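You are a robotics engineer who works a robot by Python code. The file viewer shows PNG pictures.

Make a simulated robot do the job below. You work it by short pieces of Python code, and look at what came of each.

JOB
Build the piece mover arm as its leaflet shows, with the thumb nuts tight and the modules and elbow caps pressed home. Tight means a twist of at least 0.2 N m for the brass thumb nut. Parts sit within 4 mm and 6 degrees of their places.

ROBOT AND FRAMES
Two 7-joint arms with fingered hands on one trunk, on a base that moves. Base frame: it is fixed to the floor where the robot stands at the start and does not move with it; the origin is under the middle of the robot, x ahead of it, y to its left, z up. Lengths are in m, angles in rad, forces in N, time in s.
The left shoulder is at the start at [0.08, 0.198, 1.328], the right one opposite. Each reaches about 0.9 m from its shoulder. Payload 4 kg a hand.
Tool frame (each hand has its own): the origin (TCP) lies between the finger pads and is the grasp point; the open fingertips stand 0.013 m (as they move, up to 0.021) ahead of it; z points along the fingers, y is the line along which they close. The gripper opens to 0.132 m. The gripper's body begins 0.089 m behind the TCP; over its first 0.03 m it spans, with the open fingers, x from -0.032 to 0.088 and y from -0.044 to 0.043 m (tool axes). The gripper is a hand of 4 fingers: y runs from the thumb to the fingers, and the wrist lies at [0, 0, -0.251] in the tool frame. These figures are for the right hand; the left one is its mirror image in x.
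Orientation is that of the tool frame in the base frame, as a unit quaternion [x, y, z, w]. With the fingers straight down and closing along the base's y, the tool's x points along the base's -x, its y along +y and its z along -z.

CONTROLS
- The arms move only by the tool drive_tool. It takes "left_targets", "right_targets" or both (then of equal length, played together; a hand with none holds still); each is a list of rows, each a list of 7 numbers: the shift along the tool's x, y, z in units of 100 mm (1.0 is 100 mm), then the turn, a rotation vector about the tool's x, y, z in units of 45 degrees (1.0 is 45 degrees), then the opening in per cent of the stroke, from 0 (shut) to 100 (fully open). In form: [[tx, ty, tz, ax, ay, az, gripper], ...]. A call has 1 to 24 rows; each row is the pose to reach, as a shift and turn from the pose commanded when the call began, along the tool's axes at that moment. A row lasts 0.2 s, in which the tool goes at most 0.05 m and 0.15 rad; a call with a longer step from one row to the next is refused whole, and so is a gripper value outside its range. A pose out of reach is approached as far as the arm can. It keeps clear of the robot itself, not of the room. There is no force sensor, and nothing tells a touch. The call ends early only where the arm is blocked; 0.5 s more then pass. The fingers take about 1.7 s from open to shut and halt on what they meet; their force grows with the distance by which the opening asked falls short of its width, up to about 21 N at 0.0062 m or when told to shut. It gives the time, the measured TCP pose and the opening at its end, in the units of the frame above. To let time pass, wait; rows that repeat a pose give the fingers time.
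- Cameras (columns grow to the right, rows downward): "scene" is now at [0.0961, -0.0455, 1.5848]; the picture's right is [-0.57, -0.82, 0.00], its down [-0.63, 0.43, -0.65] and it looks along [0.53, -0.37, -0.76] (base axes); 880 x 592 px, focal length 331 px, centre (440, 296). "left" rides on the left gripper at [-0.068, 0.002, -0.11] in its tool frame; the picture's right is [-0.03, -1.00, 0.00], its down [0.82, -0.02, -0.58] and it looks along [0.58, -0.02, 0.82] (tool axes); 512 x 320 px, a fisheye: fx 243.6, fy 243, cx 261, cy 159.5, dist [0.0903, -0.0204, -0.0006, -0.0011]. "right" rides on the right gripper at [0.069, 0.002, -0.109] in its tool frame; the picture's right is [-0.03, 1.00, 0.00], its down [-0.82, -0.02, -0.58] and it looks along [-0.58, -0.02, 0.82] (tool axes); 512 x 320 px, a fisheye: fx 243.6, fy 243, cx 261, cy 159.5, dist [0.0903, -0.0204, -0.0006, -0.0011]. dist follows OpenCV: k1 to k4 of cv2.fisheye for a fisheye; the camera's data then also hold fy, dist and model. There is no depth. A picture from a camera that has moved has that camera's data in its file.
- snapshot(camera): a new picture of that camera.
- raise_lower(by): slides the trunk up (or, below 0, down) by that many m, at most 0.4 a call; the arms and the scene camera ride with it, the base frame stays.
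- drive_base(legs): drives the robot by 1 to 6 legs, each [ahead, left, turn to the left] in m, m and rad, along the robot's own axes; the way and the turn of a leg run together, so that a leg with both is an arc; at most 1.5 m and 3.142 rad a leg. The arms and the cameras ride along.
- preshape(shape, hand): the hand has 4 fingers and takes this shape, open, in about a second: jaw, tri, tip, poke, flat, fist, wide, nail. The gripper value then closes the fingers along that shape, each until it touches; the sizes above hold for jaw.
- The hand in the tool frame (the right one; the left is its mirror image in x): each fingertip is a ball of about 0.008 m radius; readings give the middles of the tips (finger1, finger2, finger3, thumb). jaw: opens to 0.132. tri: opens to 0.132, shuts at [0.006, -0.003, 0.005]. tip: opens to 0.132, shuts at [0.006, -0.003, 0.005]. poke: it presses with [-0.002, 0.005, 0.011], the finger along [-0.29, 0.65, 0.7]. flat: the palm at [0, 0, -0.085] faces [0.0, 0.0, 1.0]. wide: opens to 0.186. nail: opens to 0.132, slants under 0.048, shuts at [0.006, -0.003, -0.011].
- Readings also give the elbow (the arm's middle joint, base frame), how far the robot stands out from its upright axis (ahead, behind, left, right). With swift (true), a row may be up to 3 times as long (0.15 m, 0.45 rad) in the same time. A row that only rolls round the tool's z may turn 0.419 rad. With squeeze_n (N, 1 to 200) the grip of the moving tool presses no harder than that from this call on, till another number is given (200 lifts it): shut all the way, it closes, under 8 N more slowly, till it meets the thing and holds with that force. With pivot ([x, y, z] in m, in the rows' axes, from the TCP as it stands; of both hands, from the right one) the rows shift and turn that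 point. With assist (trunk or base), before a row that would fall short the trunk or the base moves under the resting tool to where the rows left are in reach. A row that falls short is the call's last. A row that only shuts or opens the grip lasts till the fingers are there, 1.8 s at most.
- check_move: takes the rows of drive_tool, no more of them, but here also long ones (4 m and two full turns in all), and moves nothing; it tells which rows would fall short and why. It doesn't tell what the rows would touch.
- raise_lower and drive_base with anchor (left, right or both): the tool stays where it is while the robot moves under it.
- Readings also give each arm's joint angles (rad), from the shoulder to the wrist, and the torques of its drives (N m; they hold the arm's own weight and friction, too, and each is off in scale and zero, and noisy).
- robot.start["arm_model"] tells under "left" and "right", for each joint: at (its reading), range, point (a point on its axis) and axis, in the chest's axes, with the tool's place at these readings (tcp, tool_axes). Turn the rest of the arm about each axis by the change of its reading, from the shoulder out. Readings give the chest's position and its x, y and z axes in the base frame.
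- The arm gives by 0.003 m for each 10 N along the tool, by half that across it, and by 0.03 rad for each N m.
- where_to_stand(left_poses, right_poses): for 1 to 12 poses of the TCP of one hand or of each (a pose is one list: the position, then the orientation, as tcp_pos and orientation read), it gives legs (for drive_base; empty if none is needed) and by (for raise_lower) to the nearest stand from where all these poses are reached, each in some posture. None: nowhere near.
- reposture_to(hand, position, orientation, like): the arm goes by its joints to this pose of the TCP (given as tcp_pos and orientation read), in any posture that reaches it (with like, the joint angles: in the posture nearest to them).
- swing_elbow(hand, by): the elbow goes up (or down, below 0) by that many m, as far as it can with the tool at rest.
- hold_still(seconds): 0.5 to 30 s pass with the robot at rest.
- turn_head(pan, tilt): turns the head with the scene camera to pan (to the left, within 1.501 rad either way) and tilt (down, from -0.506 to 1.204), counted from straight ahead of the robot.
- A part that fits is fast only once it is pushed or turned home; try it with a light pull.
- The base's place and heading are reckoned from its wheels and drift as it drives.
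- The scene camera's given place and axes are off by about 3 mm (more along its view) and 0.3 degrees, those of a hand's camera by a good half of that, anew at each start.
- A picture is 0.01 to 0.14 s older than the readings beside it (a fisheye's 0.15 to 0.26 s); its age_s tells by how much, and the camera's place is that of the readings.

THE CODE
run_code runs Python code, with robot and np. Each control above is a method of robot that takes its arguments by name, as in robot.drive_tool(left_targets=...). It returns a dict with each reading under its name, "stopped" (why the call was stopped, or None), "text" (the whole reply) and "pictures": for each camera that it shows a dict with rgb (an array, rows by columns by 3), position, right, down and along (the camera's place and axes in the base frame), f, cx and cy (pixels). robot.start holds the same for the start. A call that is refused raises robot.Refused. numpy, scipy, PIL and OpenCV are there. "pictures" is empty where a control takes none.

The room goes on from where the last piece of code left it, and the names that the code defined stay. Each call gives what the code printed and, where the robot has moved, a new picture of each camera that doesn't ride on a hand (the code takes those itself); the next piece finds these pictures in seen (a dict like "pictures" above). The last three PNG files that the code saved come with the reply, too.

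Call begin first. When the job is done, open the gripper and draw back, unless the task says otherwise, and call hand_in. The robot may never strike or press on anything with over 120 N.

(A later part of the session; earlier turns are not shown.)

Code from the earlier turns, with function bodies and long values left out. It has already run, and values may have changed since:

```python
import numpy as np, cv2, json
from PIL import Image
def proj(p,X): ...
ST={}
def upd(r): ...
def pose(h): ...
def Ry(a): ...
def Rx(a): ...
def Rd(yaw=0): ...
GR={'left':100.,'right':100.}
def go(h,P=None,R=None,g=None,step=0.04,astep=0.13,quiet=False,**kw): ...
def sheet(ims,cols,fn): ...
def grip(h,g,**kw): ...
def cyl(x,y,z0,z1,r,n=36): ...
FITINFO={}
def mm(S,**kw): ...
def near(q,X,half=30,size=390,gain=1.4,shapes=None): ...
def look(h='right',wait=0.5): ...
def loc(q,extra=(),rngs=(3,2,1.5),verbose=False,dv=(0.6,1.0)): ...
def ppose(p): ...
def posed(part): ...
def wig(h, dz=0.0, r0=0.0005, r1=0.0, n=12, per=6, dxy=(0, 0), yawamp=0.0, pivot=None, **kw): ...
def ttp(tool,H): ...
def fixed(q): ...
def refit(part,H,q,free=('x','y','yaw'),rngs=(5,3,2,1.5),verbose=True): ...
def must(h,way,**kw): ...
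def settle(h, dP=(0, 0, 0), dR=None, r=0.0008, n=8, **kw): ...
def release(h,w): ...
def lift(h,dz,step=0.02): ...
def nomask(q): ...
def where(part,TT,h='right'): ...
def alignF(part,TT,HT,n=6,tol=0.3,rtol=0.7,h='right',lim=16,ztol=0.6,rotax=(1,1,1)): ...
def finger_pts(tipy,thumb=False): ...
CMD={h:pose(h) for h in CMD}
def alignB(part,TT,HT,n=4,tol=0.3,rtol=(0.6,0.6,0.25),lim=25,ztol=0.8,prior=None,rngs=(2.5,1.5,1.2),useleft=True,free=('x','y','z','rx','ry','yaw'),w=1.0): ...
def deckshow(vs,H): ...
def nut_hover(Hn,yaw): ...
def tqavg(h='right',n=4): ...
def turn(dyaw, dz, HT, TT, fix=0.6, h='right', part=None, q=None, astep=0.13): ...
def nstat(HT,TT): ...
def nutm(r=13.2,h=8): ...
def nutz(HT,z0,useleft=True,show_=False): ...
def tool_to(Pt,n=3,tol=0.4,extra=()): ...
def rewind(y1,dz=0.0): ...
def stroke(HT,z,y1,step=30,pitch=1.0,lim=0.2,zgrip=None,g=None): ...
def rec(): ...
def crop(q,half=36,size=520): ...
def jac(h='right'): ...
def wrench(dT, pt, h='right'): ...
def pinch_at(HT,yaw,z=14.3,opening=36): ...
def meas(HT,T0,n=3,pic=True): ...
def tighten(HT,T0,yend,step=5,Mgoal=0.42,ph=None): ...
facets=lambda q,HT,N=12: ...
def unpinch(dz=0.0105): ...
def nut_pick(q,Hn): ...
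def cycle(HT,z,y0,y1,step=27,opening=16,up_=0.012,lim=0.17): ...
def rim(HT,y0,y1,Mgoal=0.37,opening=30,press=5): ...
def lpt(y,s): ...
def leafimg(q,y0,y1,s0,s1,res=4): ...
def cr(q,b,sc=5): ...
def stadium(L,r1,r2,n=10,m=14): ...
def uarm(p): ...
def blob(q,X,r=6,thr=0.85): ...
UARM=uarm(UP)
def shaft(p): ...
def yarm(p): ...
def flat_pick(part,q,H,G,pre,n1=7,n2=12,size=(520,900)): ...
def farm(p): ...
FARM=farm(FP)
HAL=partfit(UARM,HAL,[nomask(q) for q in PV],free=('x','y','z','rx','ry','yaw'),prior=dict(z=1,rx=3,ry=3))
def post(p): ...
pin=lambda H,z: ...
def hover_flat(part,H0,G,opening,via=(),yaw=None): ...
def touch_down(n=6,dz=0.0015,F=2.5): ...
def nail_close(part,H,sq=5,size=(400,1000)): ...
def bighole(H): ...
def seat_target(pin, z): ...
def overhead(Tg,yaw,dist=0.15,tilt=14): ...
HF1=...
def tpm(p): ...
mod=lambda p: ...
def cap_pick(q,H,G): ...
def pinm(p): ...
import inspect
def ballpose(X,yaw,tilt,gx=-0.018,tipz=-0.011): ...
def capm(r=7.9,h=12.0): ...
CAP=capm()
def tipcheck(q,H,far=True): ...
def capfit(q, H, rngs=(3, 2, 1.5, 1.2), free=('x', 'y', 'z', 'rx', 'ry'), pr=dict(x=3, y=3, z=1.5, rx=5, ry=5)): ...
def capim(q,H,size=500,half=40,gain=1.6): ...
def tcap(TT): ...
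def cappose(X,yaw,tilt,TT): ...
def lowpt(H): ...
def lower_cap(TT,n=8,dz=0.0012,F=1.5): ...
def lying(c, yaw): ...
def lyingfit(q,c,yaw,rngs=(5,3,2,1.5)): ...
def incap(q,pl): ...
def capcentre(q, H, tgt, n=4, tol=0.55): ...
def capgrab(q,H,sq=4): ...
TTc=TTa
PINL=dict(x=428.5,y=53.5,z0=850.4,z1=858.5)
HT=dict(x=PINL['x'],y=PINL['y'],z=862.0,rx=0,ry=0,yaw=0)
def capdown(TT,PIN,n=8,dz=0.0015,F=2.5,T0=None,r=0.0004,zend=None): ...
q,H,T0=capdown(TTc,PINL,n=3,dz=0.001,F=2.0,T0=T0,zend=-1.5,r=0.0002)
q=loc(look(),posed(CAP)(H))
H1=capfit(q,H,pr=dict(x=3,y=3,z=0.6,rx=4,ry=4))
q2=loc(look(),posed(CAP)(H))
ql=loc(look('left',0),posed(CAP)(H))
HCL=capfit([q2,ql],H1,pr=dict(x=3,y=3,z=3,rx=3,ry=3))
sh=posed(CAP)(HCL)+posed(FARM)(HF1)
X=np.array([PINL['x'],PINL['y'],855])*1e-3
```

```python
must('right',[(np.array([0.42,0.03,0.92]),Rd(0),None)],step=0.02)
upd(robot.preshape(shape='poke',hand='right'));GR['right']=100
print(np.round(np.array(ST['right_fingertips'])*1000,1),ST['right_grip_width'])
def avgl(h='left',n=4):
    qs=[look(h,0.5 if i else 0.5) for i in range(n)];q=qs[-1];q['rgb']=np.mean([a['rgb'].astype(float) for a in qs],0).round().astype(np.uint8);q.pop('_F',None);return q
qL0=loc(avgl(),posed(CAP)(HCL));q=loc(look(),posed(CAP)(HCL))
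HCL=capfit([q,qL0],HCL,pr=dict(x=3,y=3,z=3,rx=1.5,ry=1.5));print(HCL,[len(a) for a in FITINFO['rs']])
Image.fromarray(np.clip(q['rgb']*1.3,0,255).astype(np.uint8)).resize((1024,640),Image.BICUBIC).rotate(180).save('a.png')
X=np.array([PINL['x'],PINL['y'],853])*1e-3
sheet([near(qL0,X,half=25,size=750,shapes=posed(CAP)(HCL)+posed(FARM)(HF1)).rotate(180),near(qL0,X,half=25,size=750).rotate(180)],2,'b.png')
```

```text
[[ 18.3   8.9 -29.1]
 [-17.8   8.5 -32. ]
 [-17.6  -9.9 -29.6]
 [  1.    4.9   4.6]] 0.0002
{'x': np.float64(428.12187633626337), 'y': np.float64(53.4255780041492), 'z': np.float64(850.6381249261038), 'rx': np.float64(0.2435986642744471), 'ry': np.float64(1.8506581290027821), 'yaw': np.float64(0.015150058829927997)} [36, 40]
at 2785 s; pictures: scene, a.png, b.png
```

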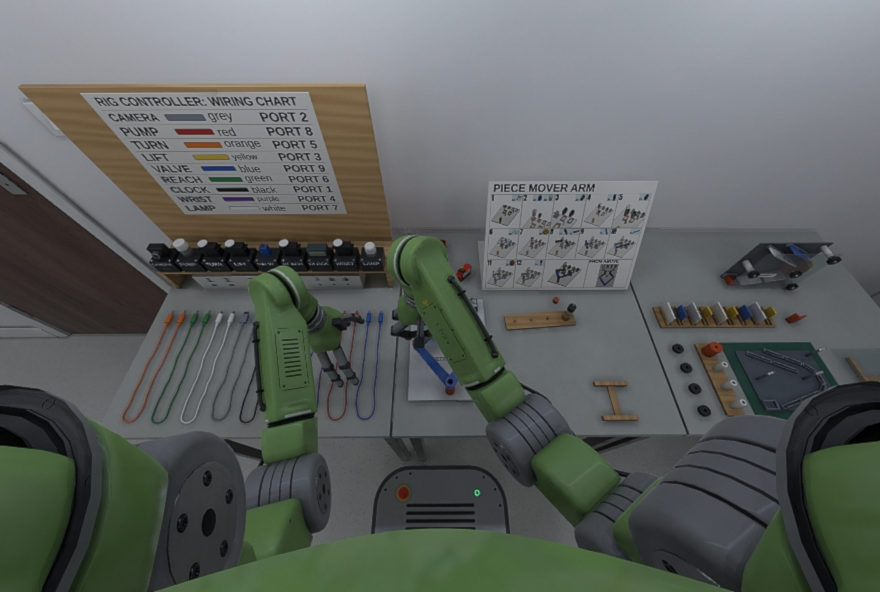

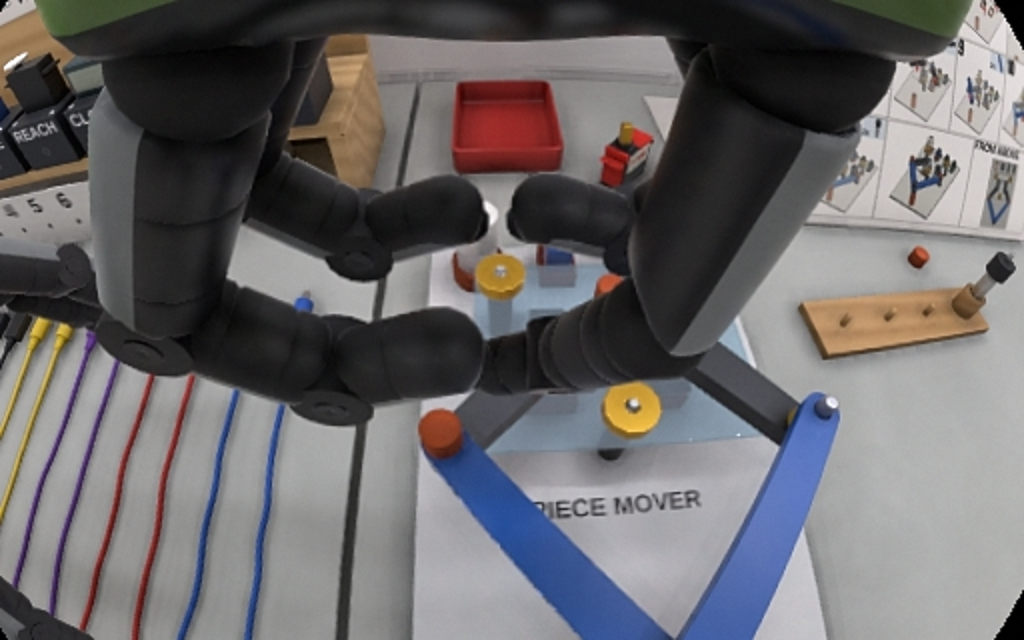

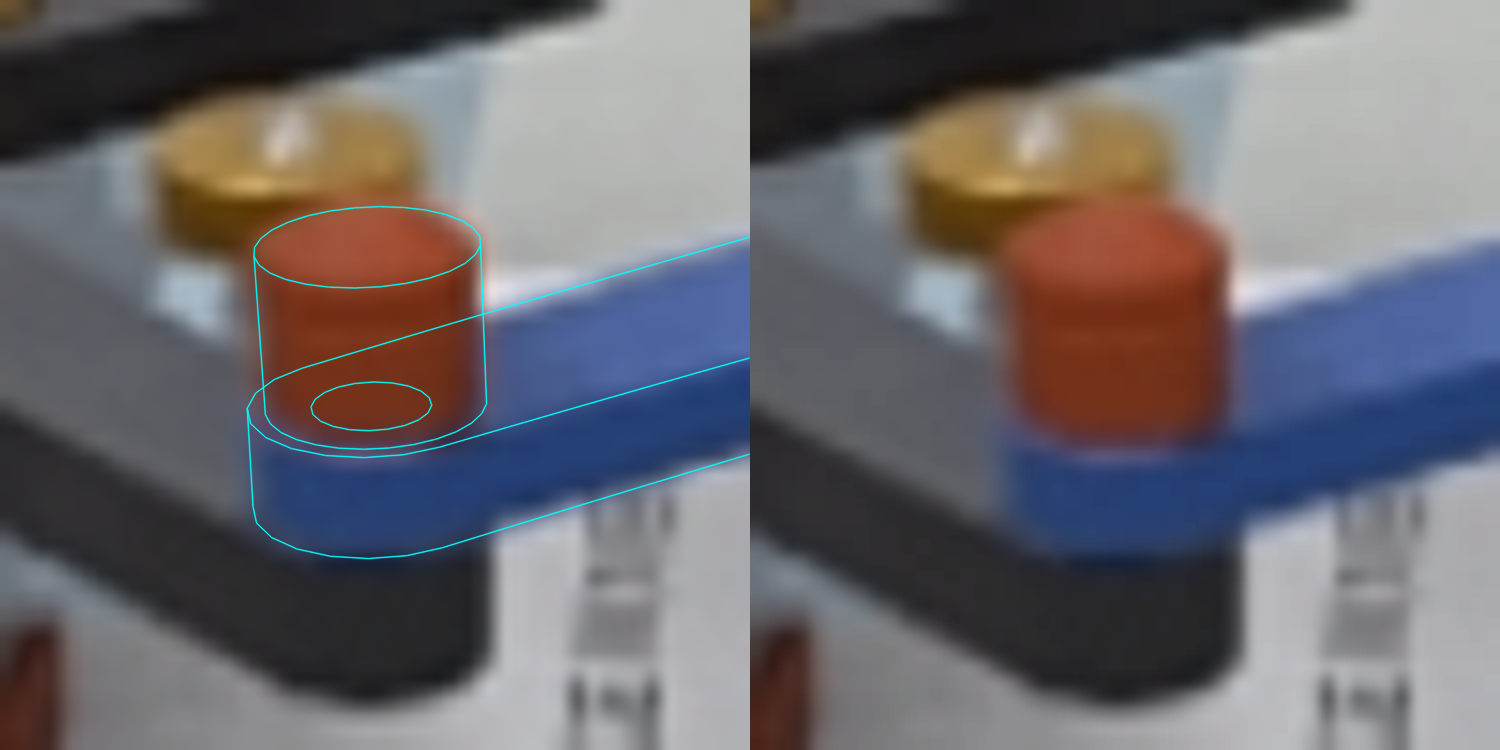

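```python
def poke_over(Hcap,yaw=0,gap=4,dxy=(0,0)):
    R=Rd(yaw);tip=np.array([1,4.9,4.6])*1e-3
    B=np.array([Hcap['x']+dxy[0],Hcap['y']+dxy[1],Hcap['z']+12+8+gap])*1e-3;Pt=B-R@tip
    must('right',[(np.r_[Pt[:2],CMD['right'][0][2]],R,None)],step=0.02)
    must('right',[(Pt+[0,0,0.002],R,None)],step=0.01)
    for i in range(3):
        q=loc(look(),posed(CAP)(Hcap));e=Pt-q['tool'][0];print(' e',(e*1000).round(1),q['n'],q['tips'][3])
        if np.abs(e).max()<0.0008: break
        assert np.abs(e).max()<0.008
        settle('right',e*0.8)
    return q
def poke_press(Hcap,T0,n,dz=0.001,F=8,left=True):
    for k in range(n):
        go('right',CMD['right'][0]+[-0.0001,0,-dz],step=0.002,quiet=True)
        q=loc(look(),posed(CAP)(Hcap));w=wrench(tqavg('right',1)-T0,np.zeros(3))[:3];ball=q['tool'][0]*1000+q['tool'][1]@q['tips'][3]
        print('cmd z %.1f'%(CMD['right'][0][2]*1000),'ball-cap',np.round(ball-[Hcap['x'],Hcap['y'],Hcap['z']+20],1),'tip',q['tips'][3],'F',np.round(w,1))
        if w[2]<-F: break
    return q
q=poke_over(HCL);T0=tqavg('right',3)
q=poke_press(HCL,T0,12,dz=0.0012,F=6)
ql=loc(look('left',0),posed(CAP)(HCL))
X=np.array([PINL['x'],PINL['y'],855])*1e-3
sheet([near(q,X,half=60,size=750,gain=1.8).rotate(180),near(ql,X,half=40,size=750,shapes=posed(CAP)(HCL)+posed(FARM)(HF1)+posed(UARM)(HAL)).rotate(180)],2,'b.png')
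```

```text
e [-0.2 -1.1 -6. ] 29 [ 0.  -0.1  5.3]
 e [-0.3  0.6  0.3] 27 [-0.3  0.3  5.1]
cmd z 875.2 ball-cap [ 1.  -5.2  3.5] tip [ 0.3 -0.1  4.7] F [ 0.1  0.5 -1.4]
cmd z 874.0 ball-cap [ 2.2 -4.6  3.3] tip [-0.5  0.4  4.6] F [ 1.2 -0.8 -3.3]
cmd z 872.8 ball-cap [ 1.2 -3.9  4.3] tip [0.  0.8 4.3] F [ 2.6  0.7 -8.1]
at 2797 s; pictures: scene, b.png
```

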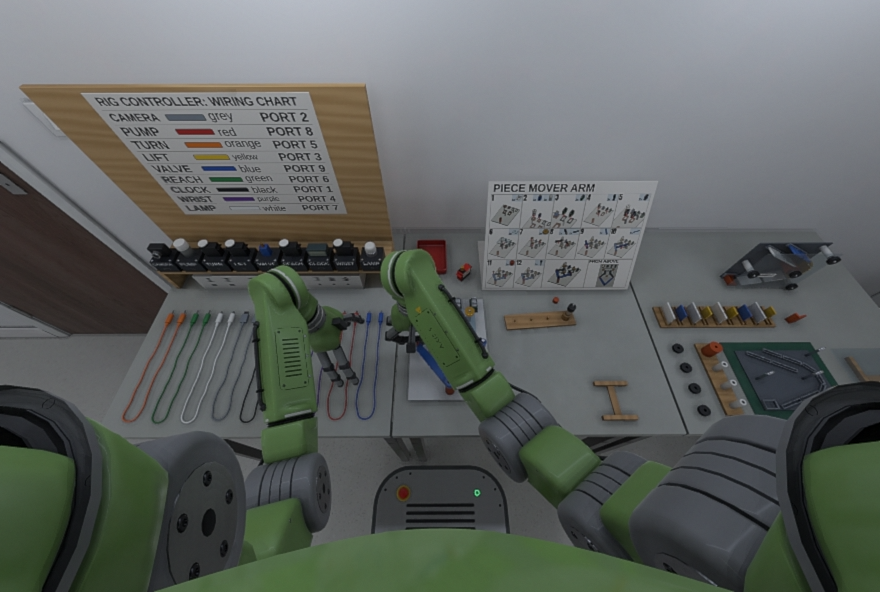

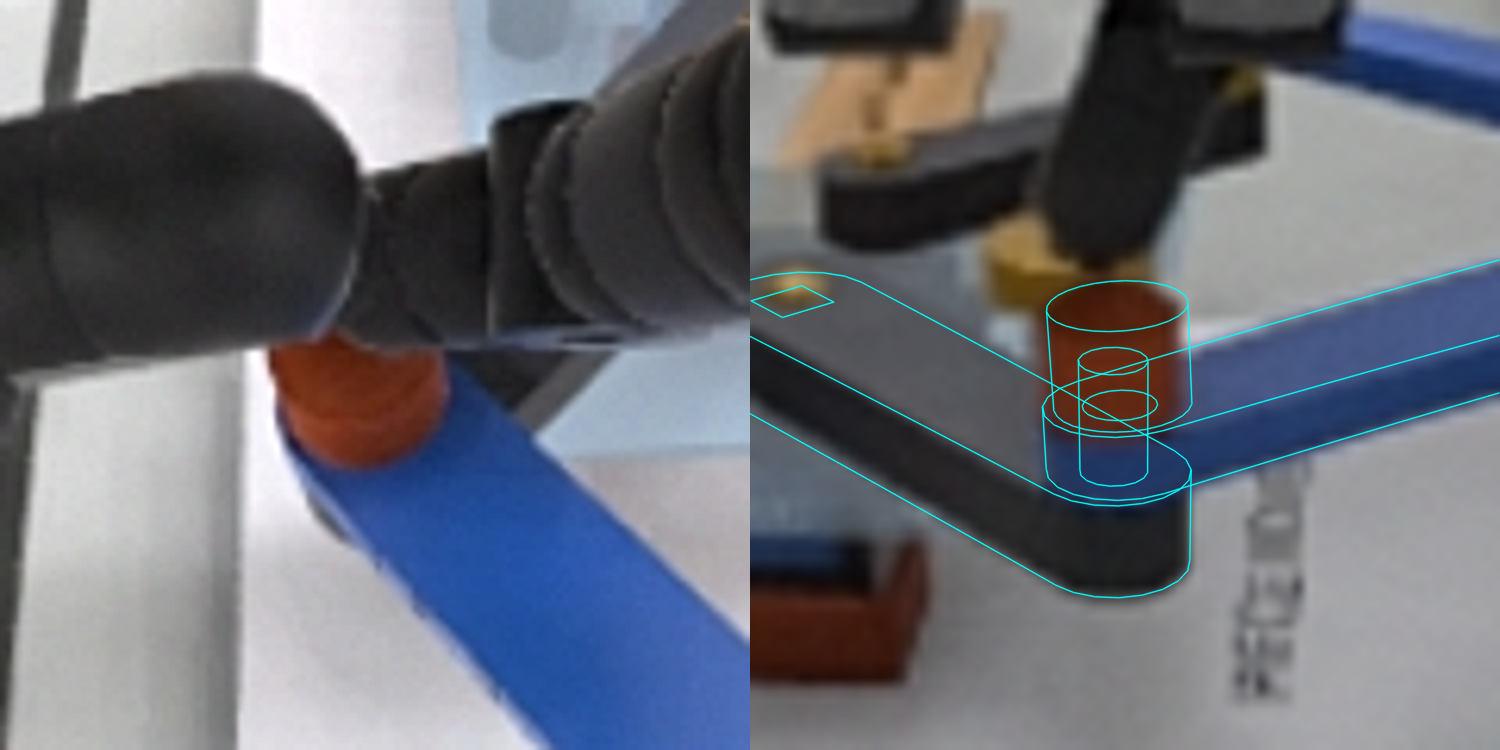

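```python
qL1=loc(avgl(),posed(CAP)(HCL));q=look()
print(wrench(tqavg('right',2)-T0,np.zeros(3)).round(2),pose('right')[0],CMD['right'][0],fixed(q)['tool'][0],qL1['d'],qL0['d'])
u,v=proj(qL0,np.array([PINL['x'],PINL['y'],858])*1e-3)[0].astype(int)
def crop(q,u,v,hw,hh,sc,gain=1.5): return Image.fromarray(np.clip(q['rgb'][v-hh:v+hh,u-hw:u+hw]*gain,0,255).astype(np.uint8)).resize((2*hw*sc,2*hh*sc),Image.BICUBIC).rotate(180)
sheet([crop(qL0,u,v,35,40,11),crop(qL1,u,v,35,40,11,2.0)],2,'a.png')
Image.fromarray(np.clip(qL1['rgb']*1.4,0,255).astype(np.uint8)).resize((1280,800),Image.BICUBIC).rotate(180).save('b.png')
Image.fromarray(np.clip(q['rgb']*1.6,0,255).astype(np.uint8)).resize((1280,800),Image.BICUBIC).rotate(180).save('c.png')
```

```text
[ 1.4  -1.12 -7.35 -0.    0.   -0.02] [0.4305 0.0506 0.8796] [0.4287 0.0477 0.8728] [0.4303 0.0502 0.8799] [-0.9804  0.7601 -0.0425 -0.4772 -0.9737  0.2061] [-0.9763  0.5038 -0.0136 -0.2043 -0.9446  0.1849]
at 2800 s; pictures: scene, a.png, b.png, c.png
```

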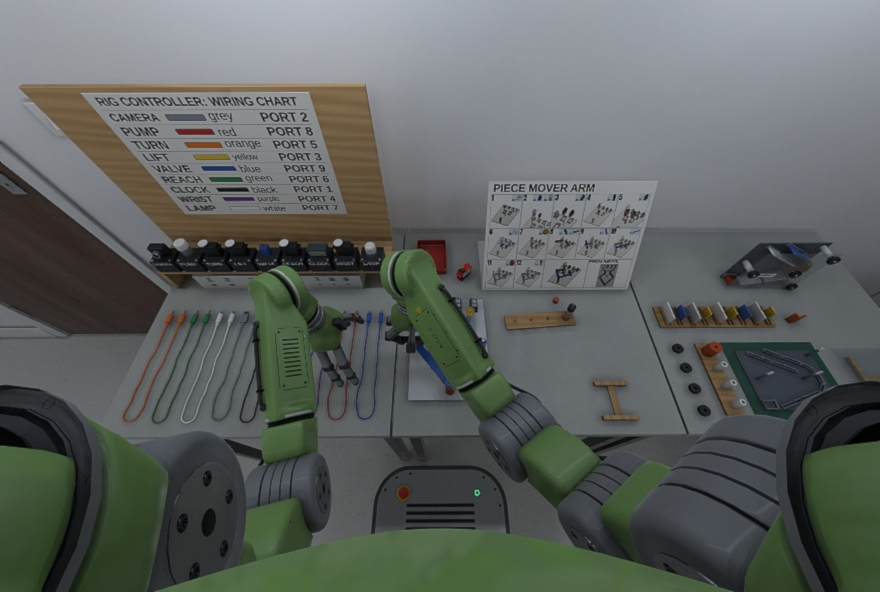

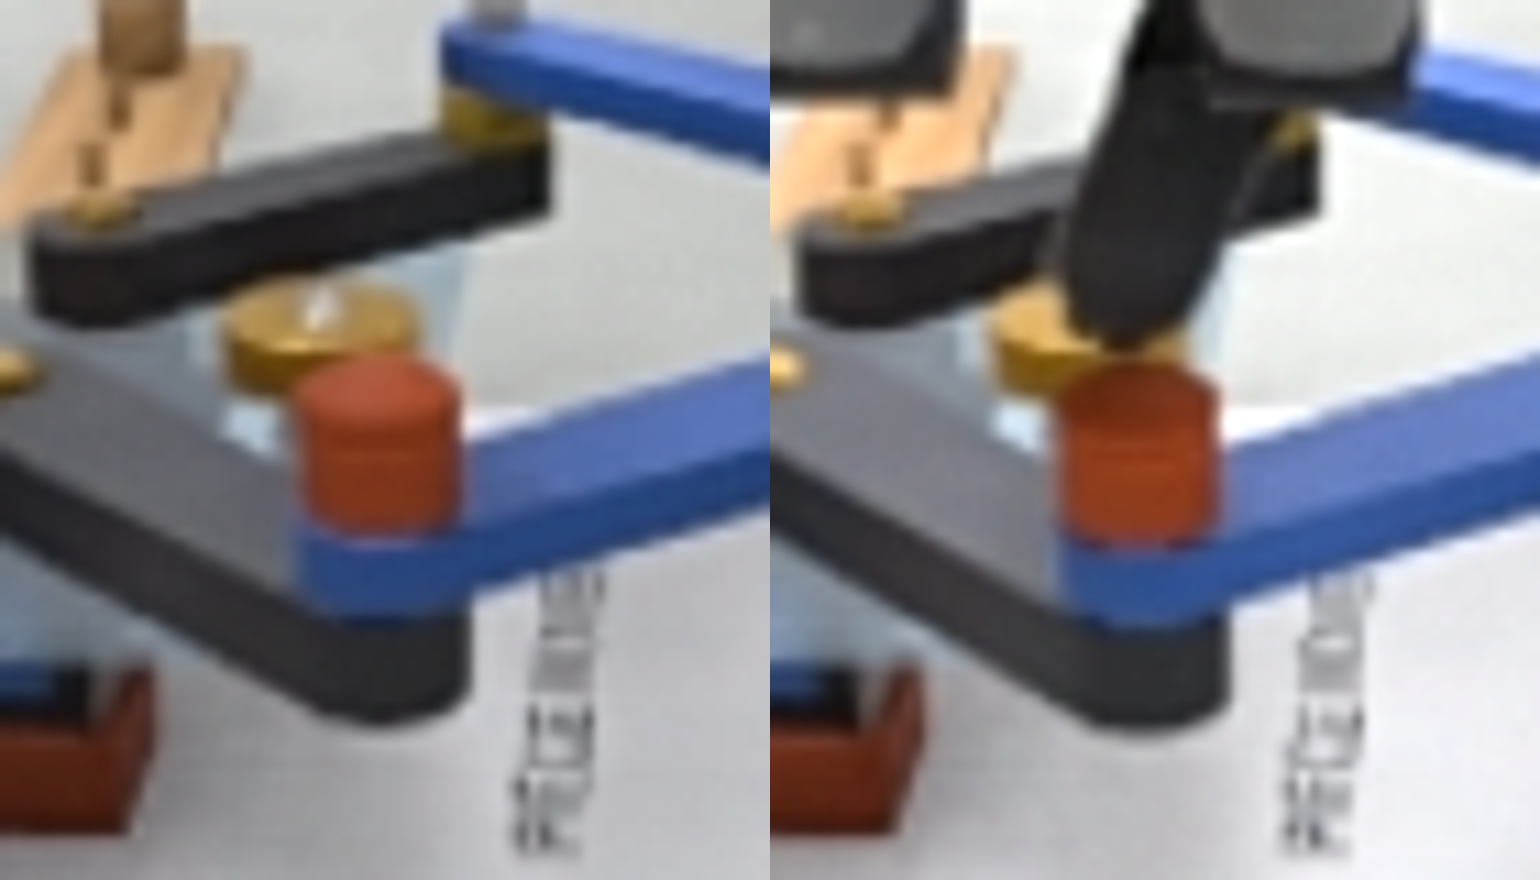

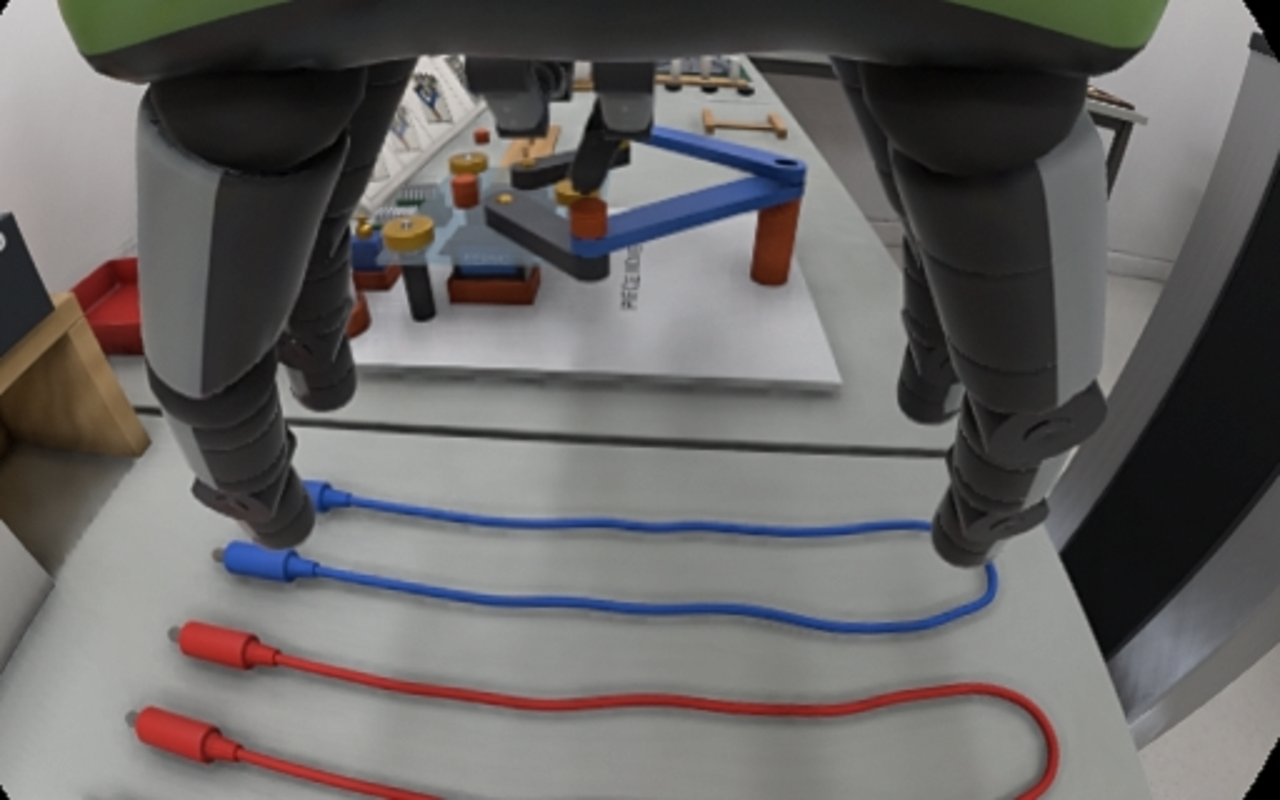

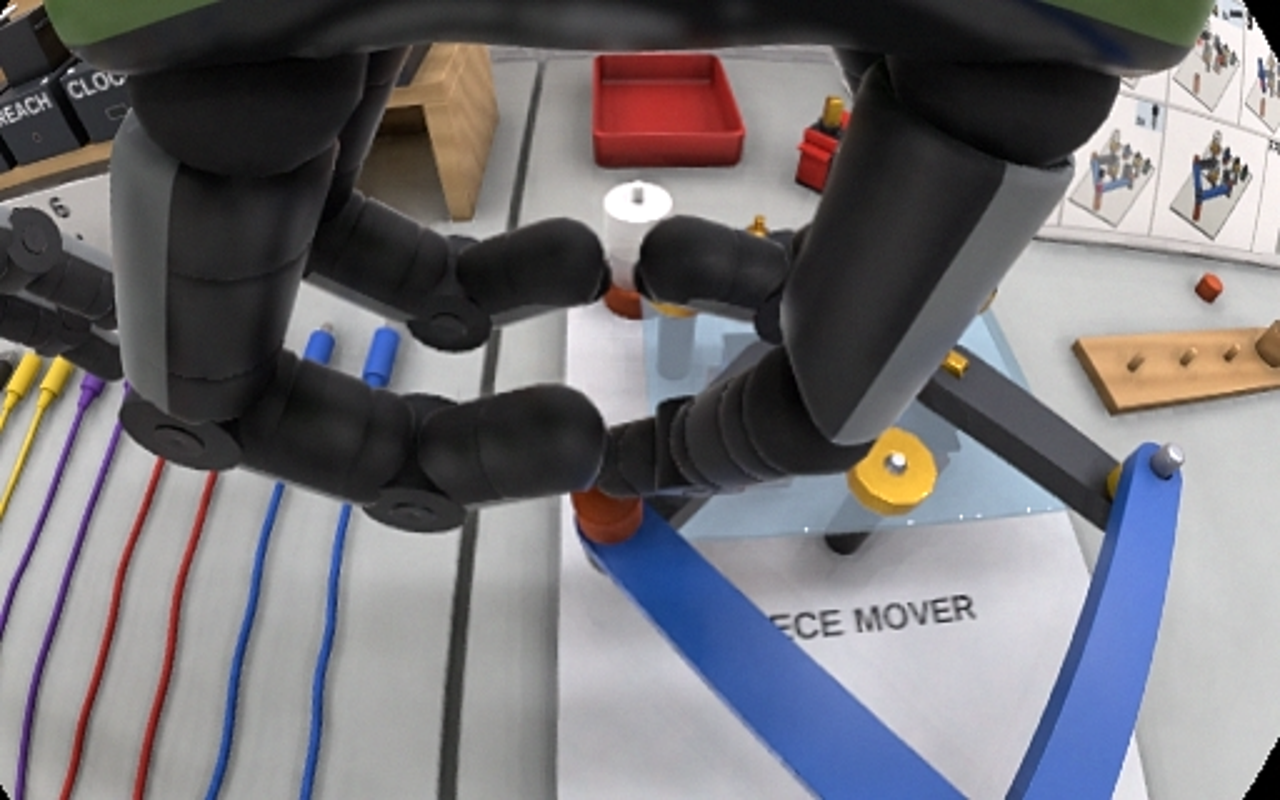

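```python
qf=loc(q,posed(CAP)(HCL));print(qf['tool'][0],qf['n'],q['tips'])
def ballm(B,r=8):
    return [mm(cyl(B[0],B[1],B[2]+r*np.sin(a)-0.01,B[2]+r*np.sin(a),max(r*np.cos(a),0.3),16),draw='tf',col=(255,255,0)) for a in np.radians([-90,-60,-30,0,30,60])]
B=qf['tool'][0]*1000+qf['tool'][1]@q['tips'][3];print(B)
H2=capfit([qf,qL1],HCL,pr=dict(x=3,y=3,z=3,rx=1.5,ry=1.5));print(H2)
X=np.array([PINL['x'],PINL['y'],865])*1e-3
sheet([near(qL1,X,half=30,size=750,shapes=posed(CAP)(H2)+ballm(B),gain=2).rotate(180),near(qf,X,half=50,size=750,shapes=posed(CAP)(H2)+ballm(B),gain=2).rotate(180)],2,'b.png')
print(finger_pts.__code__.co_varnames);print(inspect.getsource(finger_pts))
```

```text
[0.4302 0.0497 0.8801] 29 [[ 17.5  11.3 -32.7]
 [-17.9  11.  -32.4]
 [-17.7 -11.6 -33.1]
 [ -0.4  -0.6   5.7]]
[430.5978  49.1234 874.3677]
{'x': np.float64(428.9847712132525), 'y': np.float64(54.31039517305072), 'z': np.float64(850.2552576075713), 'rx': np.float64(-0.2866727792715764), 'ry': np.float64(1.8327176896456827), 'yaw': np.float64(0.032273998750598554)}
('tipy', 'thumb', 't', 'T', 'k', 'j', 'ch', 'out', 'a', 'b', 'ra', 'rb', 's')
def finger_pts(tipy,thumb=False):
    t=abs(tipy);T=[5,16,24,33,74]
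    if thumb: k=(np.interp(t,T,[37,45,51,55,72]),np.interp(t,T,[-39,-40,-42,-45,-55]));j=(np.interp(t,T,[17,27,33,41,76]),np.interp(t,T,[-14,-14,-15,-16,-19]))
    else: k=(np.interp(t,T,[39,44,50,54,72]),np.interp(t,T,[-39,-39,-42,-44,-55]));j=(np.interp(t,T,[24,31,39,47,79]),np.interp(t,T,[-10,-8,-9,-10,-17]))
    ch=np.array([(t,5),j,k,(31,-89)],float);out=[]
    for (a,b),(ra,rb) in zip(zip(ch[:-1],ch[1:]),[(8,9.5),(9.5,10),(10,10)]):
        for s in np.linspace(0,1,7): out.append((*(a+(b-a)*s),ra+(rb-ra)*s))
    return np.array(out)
at 2800 s; pictures: b.png
```

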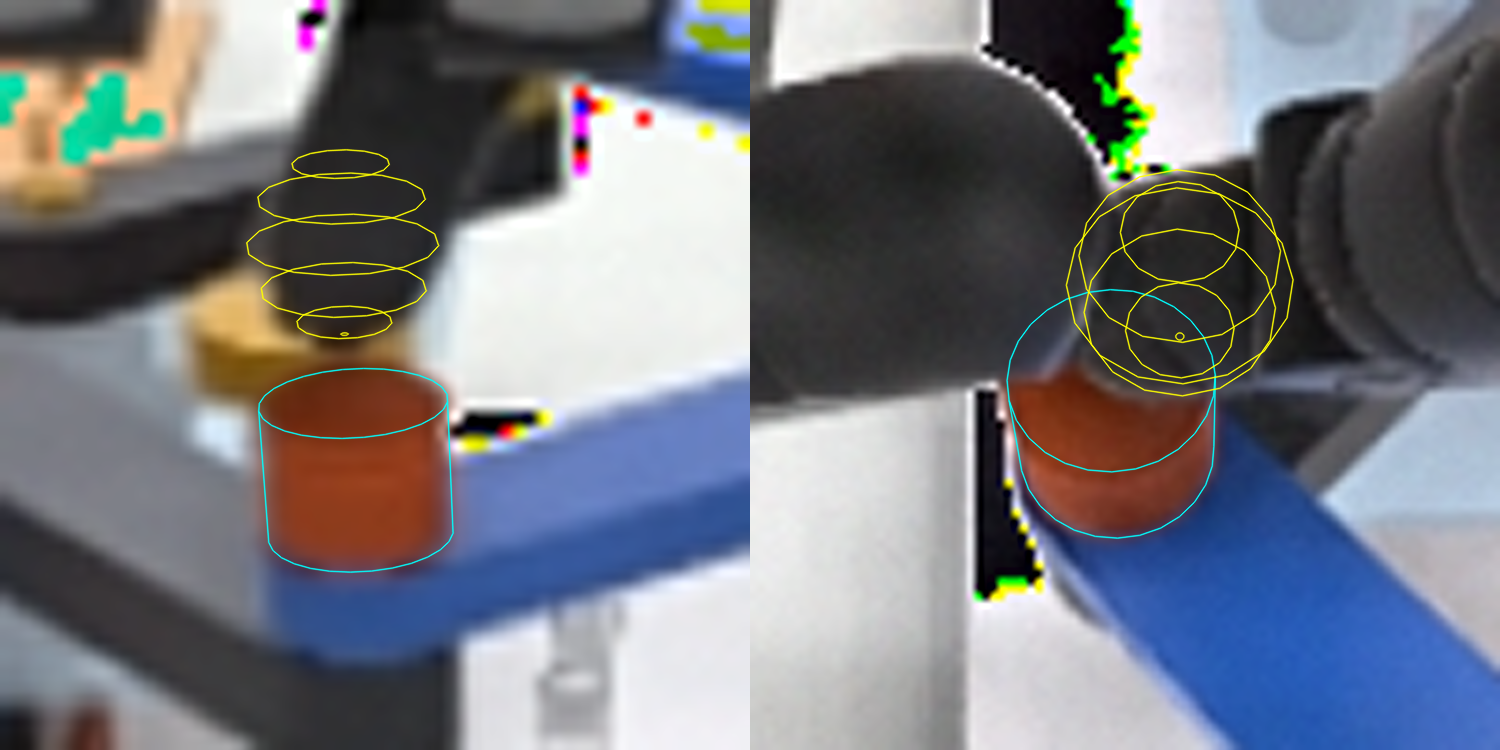

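```python
def shiftpx(qa,qb,X,hw=10,hh=8):
    # image shift (mm, +right/+down in the upright picture) of the patch round X
    u,v=proj(qa,np.array(X)*1e-3)[0].round().astype(int);A=cv2.cvtColor(qa['rgb'],cv2.COLOR_RGB2GRAY).astype(np.float32);B=cv2.cvtColor(qb['rgb'],cv2.COLOR_RGB2GRAY).astype(np.float32)
    A=qa['rgb'].astype(np.float32);B=qb['rgb'].astype(np.float32)
    a=A[v-hh:v+hh+1,u-hw:u+hw+1];best=None
    for dy in np.arange(-3,3.01,0.1):
        for dx in np.arange(-3,3.01,0.1):
            b=cv2.getRectSubPix(B,(2*hw+1,2*hh+1),(float(u+dx),float(v+dy)))
            s=np.mean([np.corrcoef(a[...,c].ravel(),b[...,c].ravel())[0,1] for c in range(3)])
            if best is None or s>best[0]: best=(s,dx,dy)
    k=np.linalg.norm(np.array(X)*1e-3-qa['position'])*1000/243.5
    return np.round([-best[1]*k,-best[2]*k,best[0]],2)
def elbowshift(qa,qb):
    print('  cap/forearm edge',shiftpx(qa,qb,[428.3,61,851],9,3),'arm end',shiftpx(qa,qb,[428.3,61,836],12,5),'socket',shiftpx(qa,qb,[455,12,797],10,8))
elbowshift(qL0,qL1)
for k in range(3):
    go('right',CMD['right'][0]+[0,0,0.002],step=0.002,quiet=True);ql=loc(avgl(n=2),posed(CAP)(HCL));qq=fixed(look('right',0))
    print('cmd',(CMD['right'][0]*1000).round(1),'tool',(qq['tool'][0]*1000).round(1),wrench(tqavg('right',2)-T0,np.zeros(3))[:3].round(1));elbowshift(qL0,ql)
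sheet([crop(qL0,u,v,25,30,10),crop(qL1,u,v,25,30,10,1.8),crop(ql,u,v,25,30,10,1.8)],3,'a.png')
```

```text
cap/forearm edge [-1.48  1.17  0.94] arm end [-0.87  0.65  0.99] socket [-0.41  0.68  0.99]
cmd [428.7  47.7 874.8] tool [429.6  49.  880. ] [ 0.7  0.1 -4.5]
  cap/forearm edge [-1.38  0.74  0.89] arm end [-0.87  0.22  0.99] socket [-0.27  0.41  1.  ]
cmd [428.7  47.7 876.8] tool [429.   48.  880.2] [0.2 0.6 1. ]
  cap/forearm edge [-1.38  0.64  0.92] arm end [-0.76  0.11  0.99] socket [-0.14  0.41  1.  ]
cmd [428.7  47.7 878.8] tool [429.3  47.8 880.8] [0.2 0.4 0.8]
  cap/forearm edge [-1.59  0.42  0.91] arm end [-0.76 -0.    0.99] socket [-0.14  0.27  1.  ]
at 2808 s; pictures: scene, a.png
```

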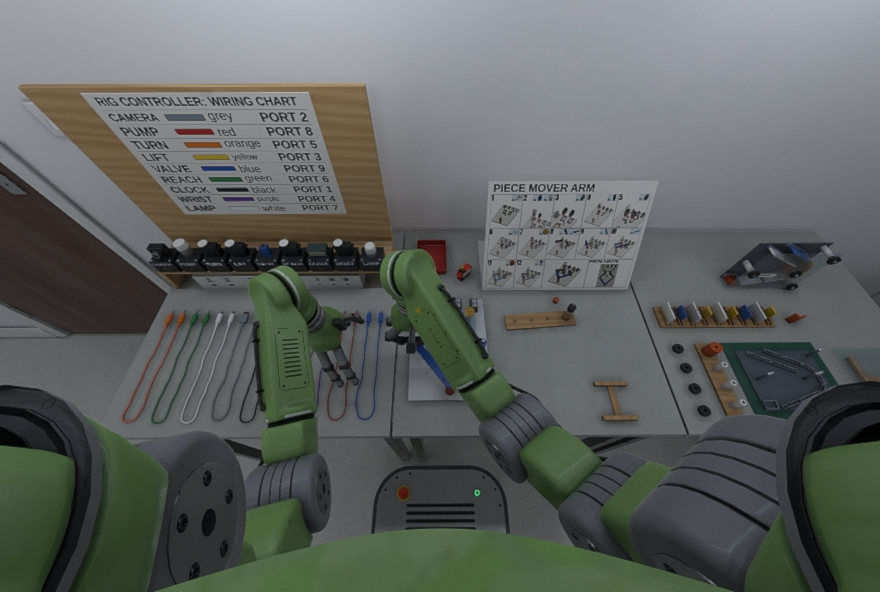

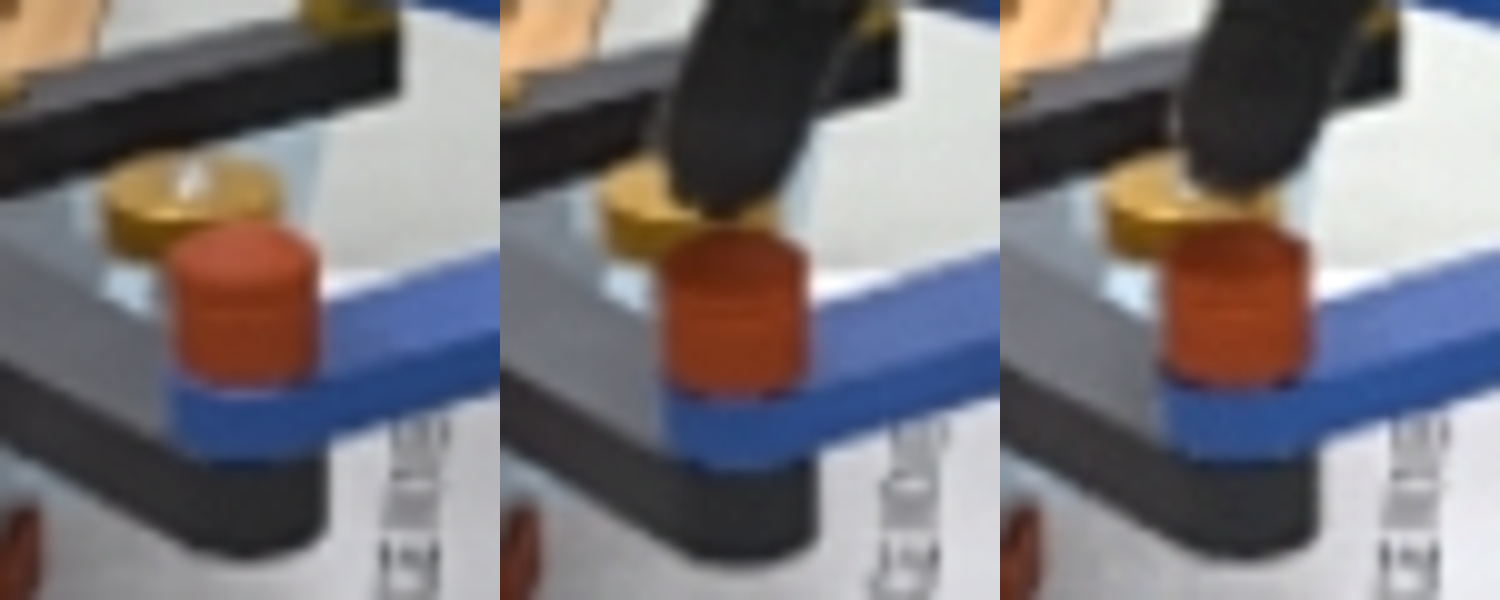

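```python
HCL=capfit([loc(look(),posed(CAP)(HCL)),ql],HCL,pr=dict(x=3,y=3,z=3,rx=1.5,ry=1.5));print(HCL)
settle('right',[-0.0005,0.003,0.001]);T0=tqavg('right',3)
for k in range(12):
    go('right',CMD['right'][0]+[-0.0002,0,-0.0015],step=0.002,quiet=True)
    qq=fixed(look());w=wrench(tqavg('right',1)-T0,np.zeros(3))[:3];ball=qq['tool'][0]*1000+qq['tool'][1]@qq['tips'][3]
    print('cmd z %.1f'%(CMD['right'][0][2]*1000),'ball-cap',np.round(ball-[HCL['x'],HCL['y'],HCL['z']+20],1),'tip',qq['tips'][3],'F',np.round(w,1))
    if w[2]<-14: break
qL2=loc(avgl(n=2),posed(CAP)(HCL));elbowshift(qL0,qL2)
go('right',CMD['right'][0]+[0,0,0.012],step=0.002,quiet=True);lift('right',0.035)
qL3=loc(avgl(),posed(CAP)(HCL));elbowshift(qL0,qL3)
sheet([crop(qL0,u,v,25,30,10),crop(qL2,u,v,25,30,10,1.8),crop(qL3,u,v,25,30,10)],3,'a.png')
```

```text
{'x': np.float64(429.2761764264407), 'y': np.float64(53.21766969452228), 'z': np.float64(850.8031475937007), 'rx': np.float64(0.14325378967614777), 'ry': np.float64(1.6738956801291183), 'yaw': np.float64(0.018390705149927737)}
cmd z 878.3 ball-cap [-0.  -1.5  5.3] tip [ 0.  -0.4  6.1] F [-0.1 -0.1 -0.2]
cmd z 876.8 ball-cap [-0.9 -1.4  3.9] tip [-0.4  0.3  5.3] F [-0.   0.1 -0.7]
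cmd z 875.3 ball-cap [-1.9 -0.3  4.1] tip [0.4 1.7 4.5] F [-0.2 -0.6 -2.8]
cmd z 873.8 ball-cap [-2.4  0.4  3.9] tip [0.4 1.7 4.5] F [ 1.6  0.5 -7.5]
cmd z 872.3 ball-cap [-2.2 -0.9  3.7] tip [ 0.2 -0.1  4.8] F [ 2.6 -1.2 -7.7]
cmd z 870.8 ball-cap [-2.   0.6  3.6] tip [0.  1.3 4.8] F [  2.8  -0.7 -11.1]
cmd z 869.3 ball-cap [-1.6  0.   2.7] tip [0.  0.4 5.2] F [  2.9  -0.3 -14.2]
  cap/forearm edge [-2.44  1.91  0.9 ] arm end [-1.74  1.09  0.98] socket [-1.08  1.08  0.98]
  cap/forearm edge [-1.59 -0.11  0.95] arm end [-1.09 -0.22  1.  ] socket [-0.14  0.27  1.  ]
at 2828 s; pictures: scene, a.png
```

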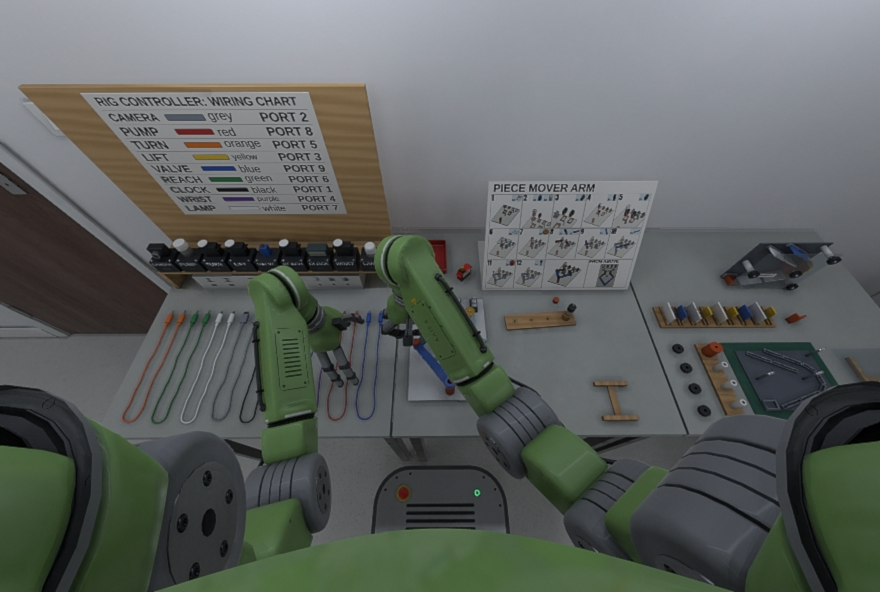

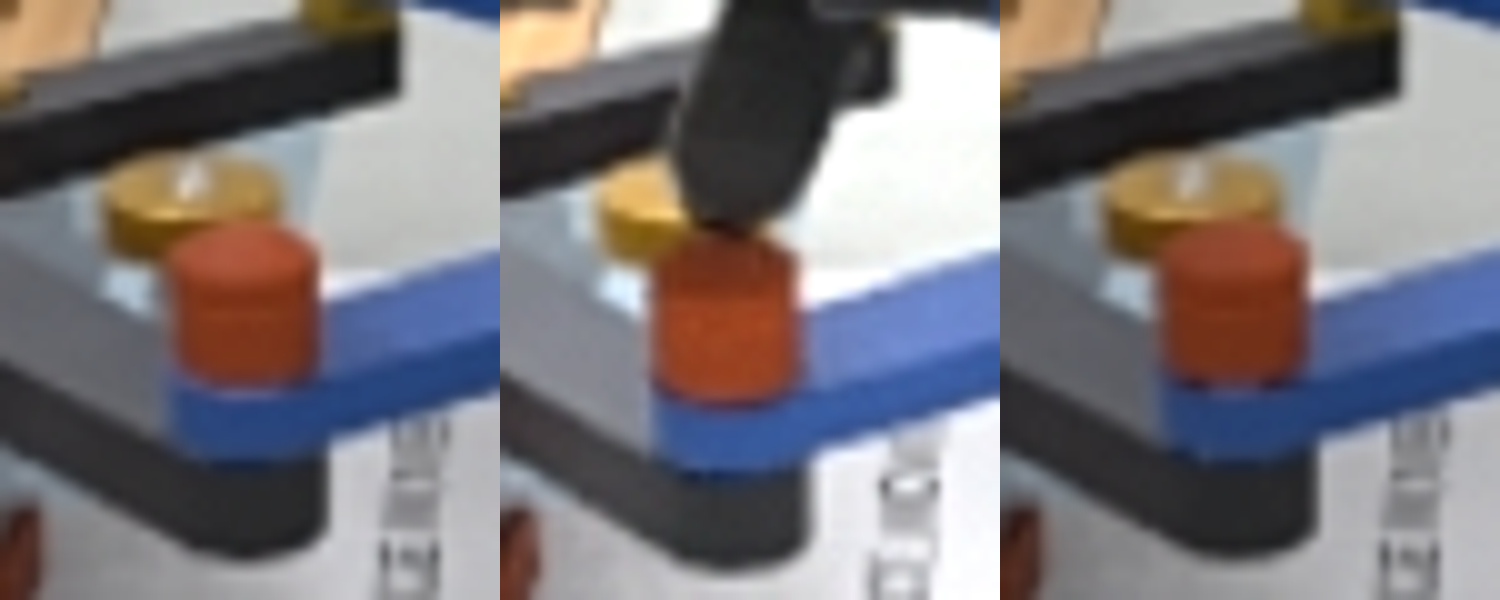

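```python
HCL=capfit([loc(look(),posed(CAP)(HCL)),qL3],HCL,pr=dict(x=3,y=3,z=3,rx=1.5,ry=1.5));print(HCL)
def shape(s,w=None):
    upd(robot.preshape(shape=s,hand='right'));GR['right']=100
    if w is not None: release('right',w)
    print(s,np.round(np.array(ST['right_fingertips'])*1000,1).tolist())
must('right',[(np.array([0.412,0.02,0.925]),Rd(0)@Ry(5),None)],step=0.02)
shape('nail',30)
def tocap(Hcap,yaw=0,zc=-9.0):
    H0=dict(Hcap,rx=0,ry=0,yaw=0);R=Rd(yaw)@Ry(5);tg=np.array([-18.3,0,zc])*1e-3
    Pt=ppose(H0)[0]+[0,0,0.006]-R@tg
    must('right',[(np.r_[Pt[:2],CMD['right'][0][2]],R,None)],step=0.02)
    must('right',[(Pt+[0,0,0.012],R,None)],step=0.01)
    for i in range(6):
        q=loc(look(),posed(CAP)(Hcap));H=refit(CAP,H0,nomask(q),free=('x','y'),rngs=(3,2,1.5),verbose=False)
        e=ppose(H)[0]+[0,0,0.006]-R@tg-q['tool'][0];print(' e',(e*1000).round(1),q['n'],np.round([H['x'],H['y']],1))
        if np.abs(e).max()<0.0005 or i==5: break
        assert np.abs(e[:2]).max()<0.005
        if abs(e[2])>0.004: go('right',CMD['right'][0]+e*[0.8,0.8,0.85],step=0.004,quiet=True)
        else: settle('right',e*0.7,r=0.0005)
    return q,H
def pull(Hcap,n=5,dz=0.0008,F=2.0):
    grip('right',0,squeeze_n=4);T0=tqavg('right',3)
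    q=loc(look(),posed(CAP)(Hcap));H=capfit(q,Hcap,pr=dict(x=3,y=3,z=0.6,rx=2,ry=2));z0=q['tool'][0][2];out=[capim(q,H)];print('start',(tcap(ttp(q['tool'],H))*1000).round(1),np.round([H['x'],H['y'],H['z']],1))
    for k in range(n):
        go('right',CMD['right'][0]+[0,0,dz],step=0.002,quiet=True);q=loc(look(),posed(CAP)(Hcap));w=wrench(tqavg('right',2)-T0,np.zeros(3))[:3]
        H=capfit(q,H,pr=dict(x=0.3,y=3,z=3,rx=1,ry=1))
        print('tool up %.1f'%((q['tool'][0][2]-z0)*1000),'F',w.round(1),'inhand',(tcap(ttp(q['tool'],H))*1000).round(1),np.round([H['x'],H['y'],H['z']],1))
        if w[2]>F or q['tool'][0][2]-z0>0.003: break
    out.append(capim(q,H));return q,H,out,k+1
q,H=tocap(HCL)
ql0=loc(avgl(n=2),posed(CAP)(HCL))
q,H,out,k=pull(H,n=6)
ql=loc(avgl(n=2),posed(CAP)(HCL));elbowshift(ql0,ql)
sheet(out,2,'a.png');sheet([crop(ql0,u,v,30,30,10),crop(ql,u,v,30,30,10)],2,'b.png')
```

```text
{'x': np.float64(429.2225740019401), 'y': np.float64(53.08569500160928), 'z': np.float64(850.8755916684255), 'rx': np.float64(-0.006754278508031808), 'ry': np.float64(1.386157706599341), 'yaw': np.float64(0.022772785192260274)}
nail [[17.4, 22.9, -10.7], [-17.7, 22.9, -10.9], [-18.3, -23.3, -11.0], [18.2, -26.9, -10.2]]
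 e [ -0.8  -1.1 -15.2] 67 [429.7  53.1]
 e [-0.6 -0.3 -2.8] 59 [429.7  53.2]
 e [0.9 0.1 0. ] 59 [429.5  53.2]
 e [ 0.5  0.2 -0.2] 60 [429.5  53.2]
start [-19.2   0.2  -8.9] [429.8  53.4 850.8]
tool up -0.0 F [0.1 0.1 0.2] inhand [-19.2   0.   -8.8] [429.9  53.2 850.7]
tool up 1.2 F [-0.   0.3  0.2] inhand [-19.8   0.2  -8.1] [429.8  53.7 851.1]
tool up 2.7 F [ 0.2  0.4 -0. ] inhand [-19.7   0.2  -8. ] [429.9  53.5 852.6]
tool up 3.0 F [0.1 0.4 0.3] inhand [-19.9   0.3  -7.7] [429.8  53.  852.6]
  cap/forearm edge [ 1.06 -3.19  0.86] arm end [ 0.44 -1.96  0.97] socket [ 0.54 -0.68  0.98]
at 2856 s; pictures: scene, a.png, b.png
```

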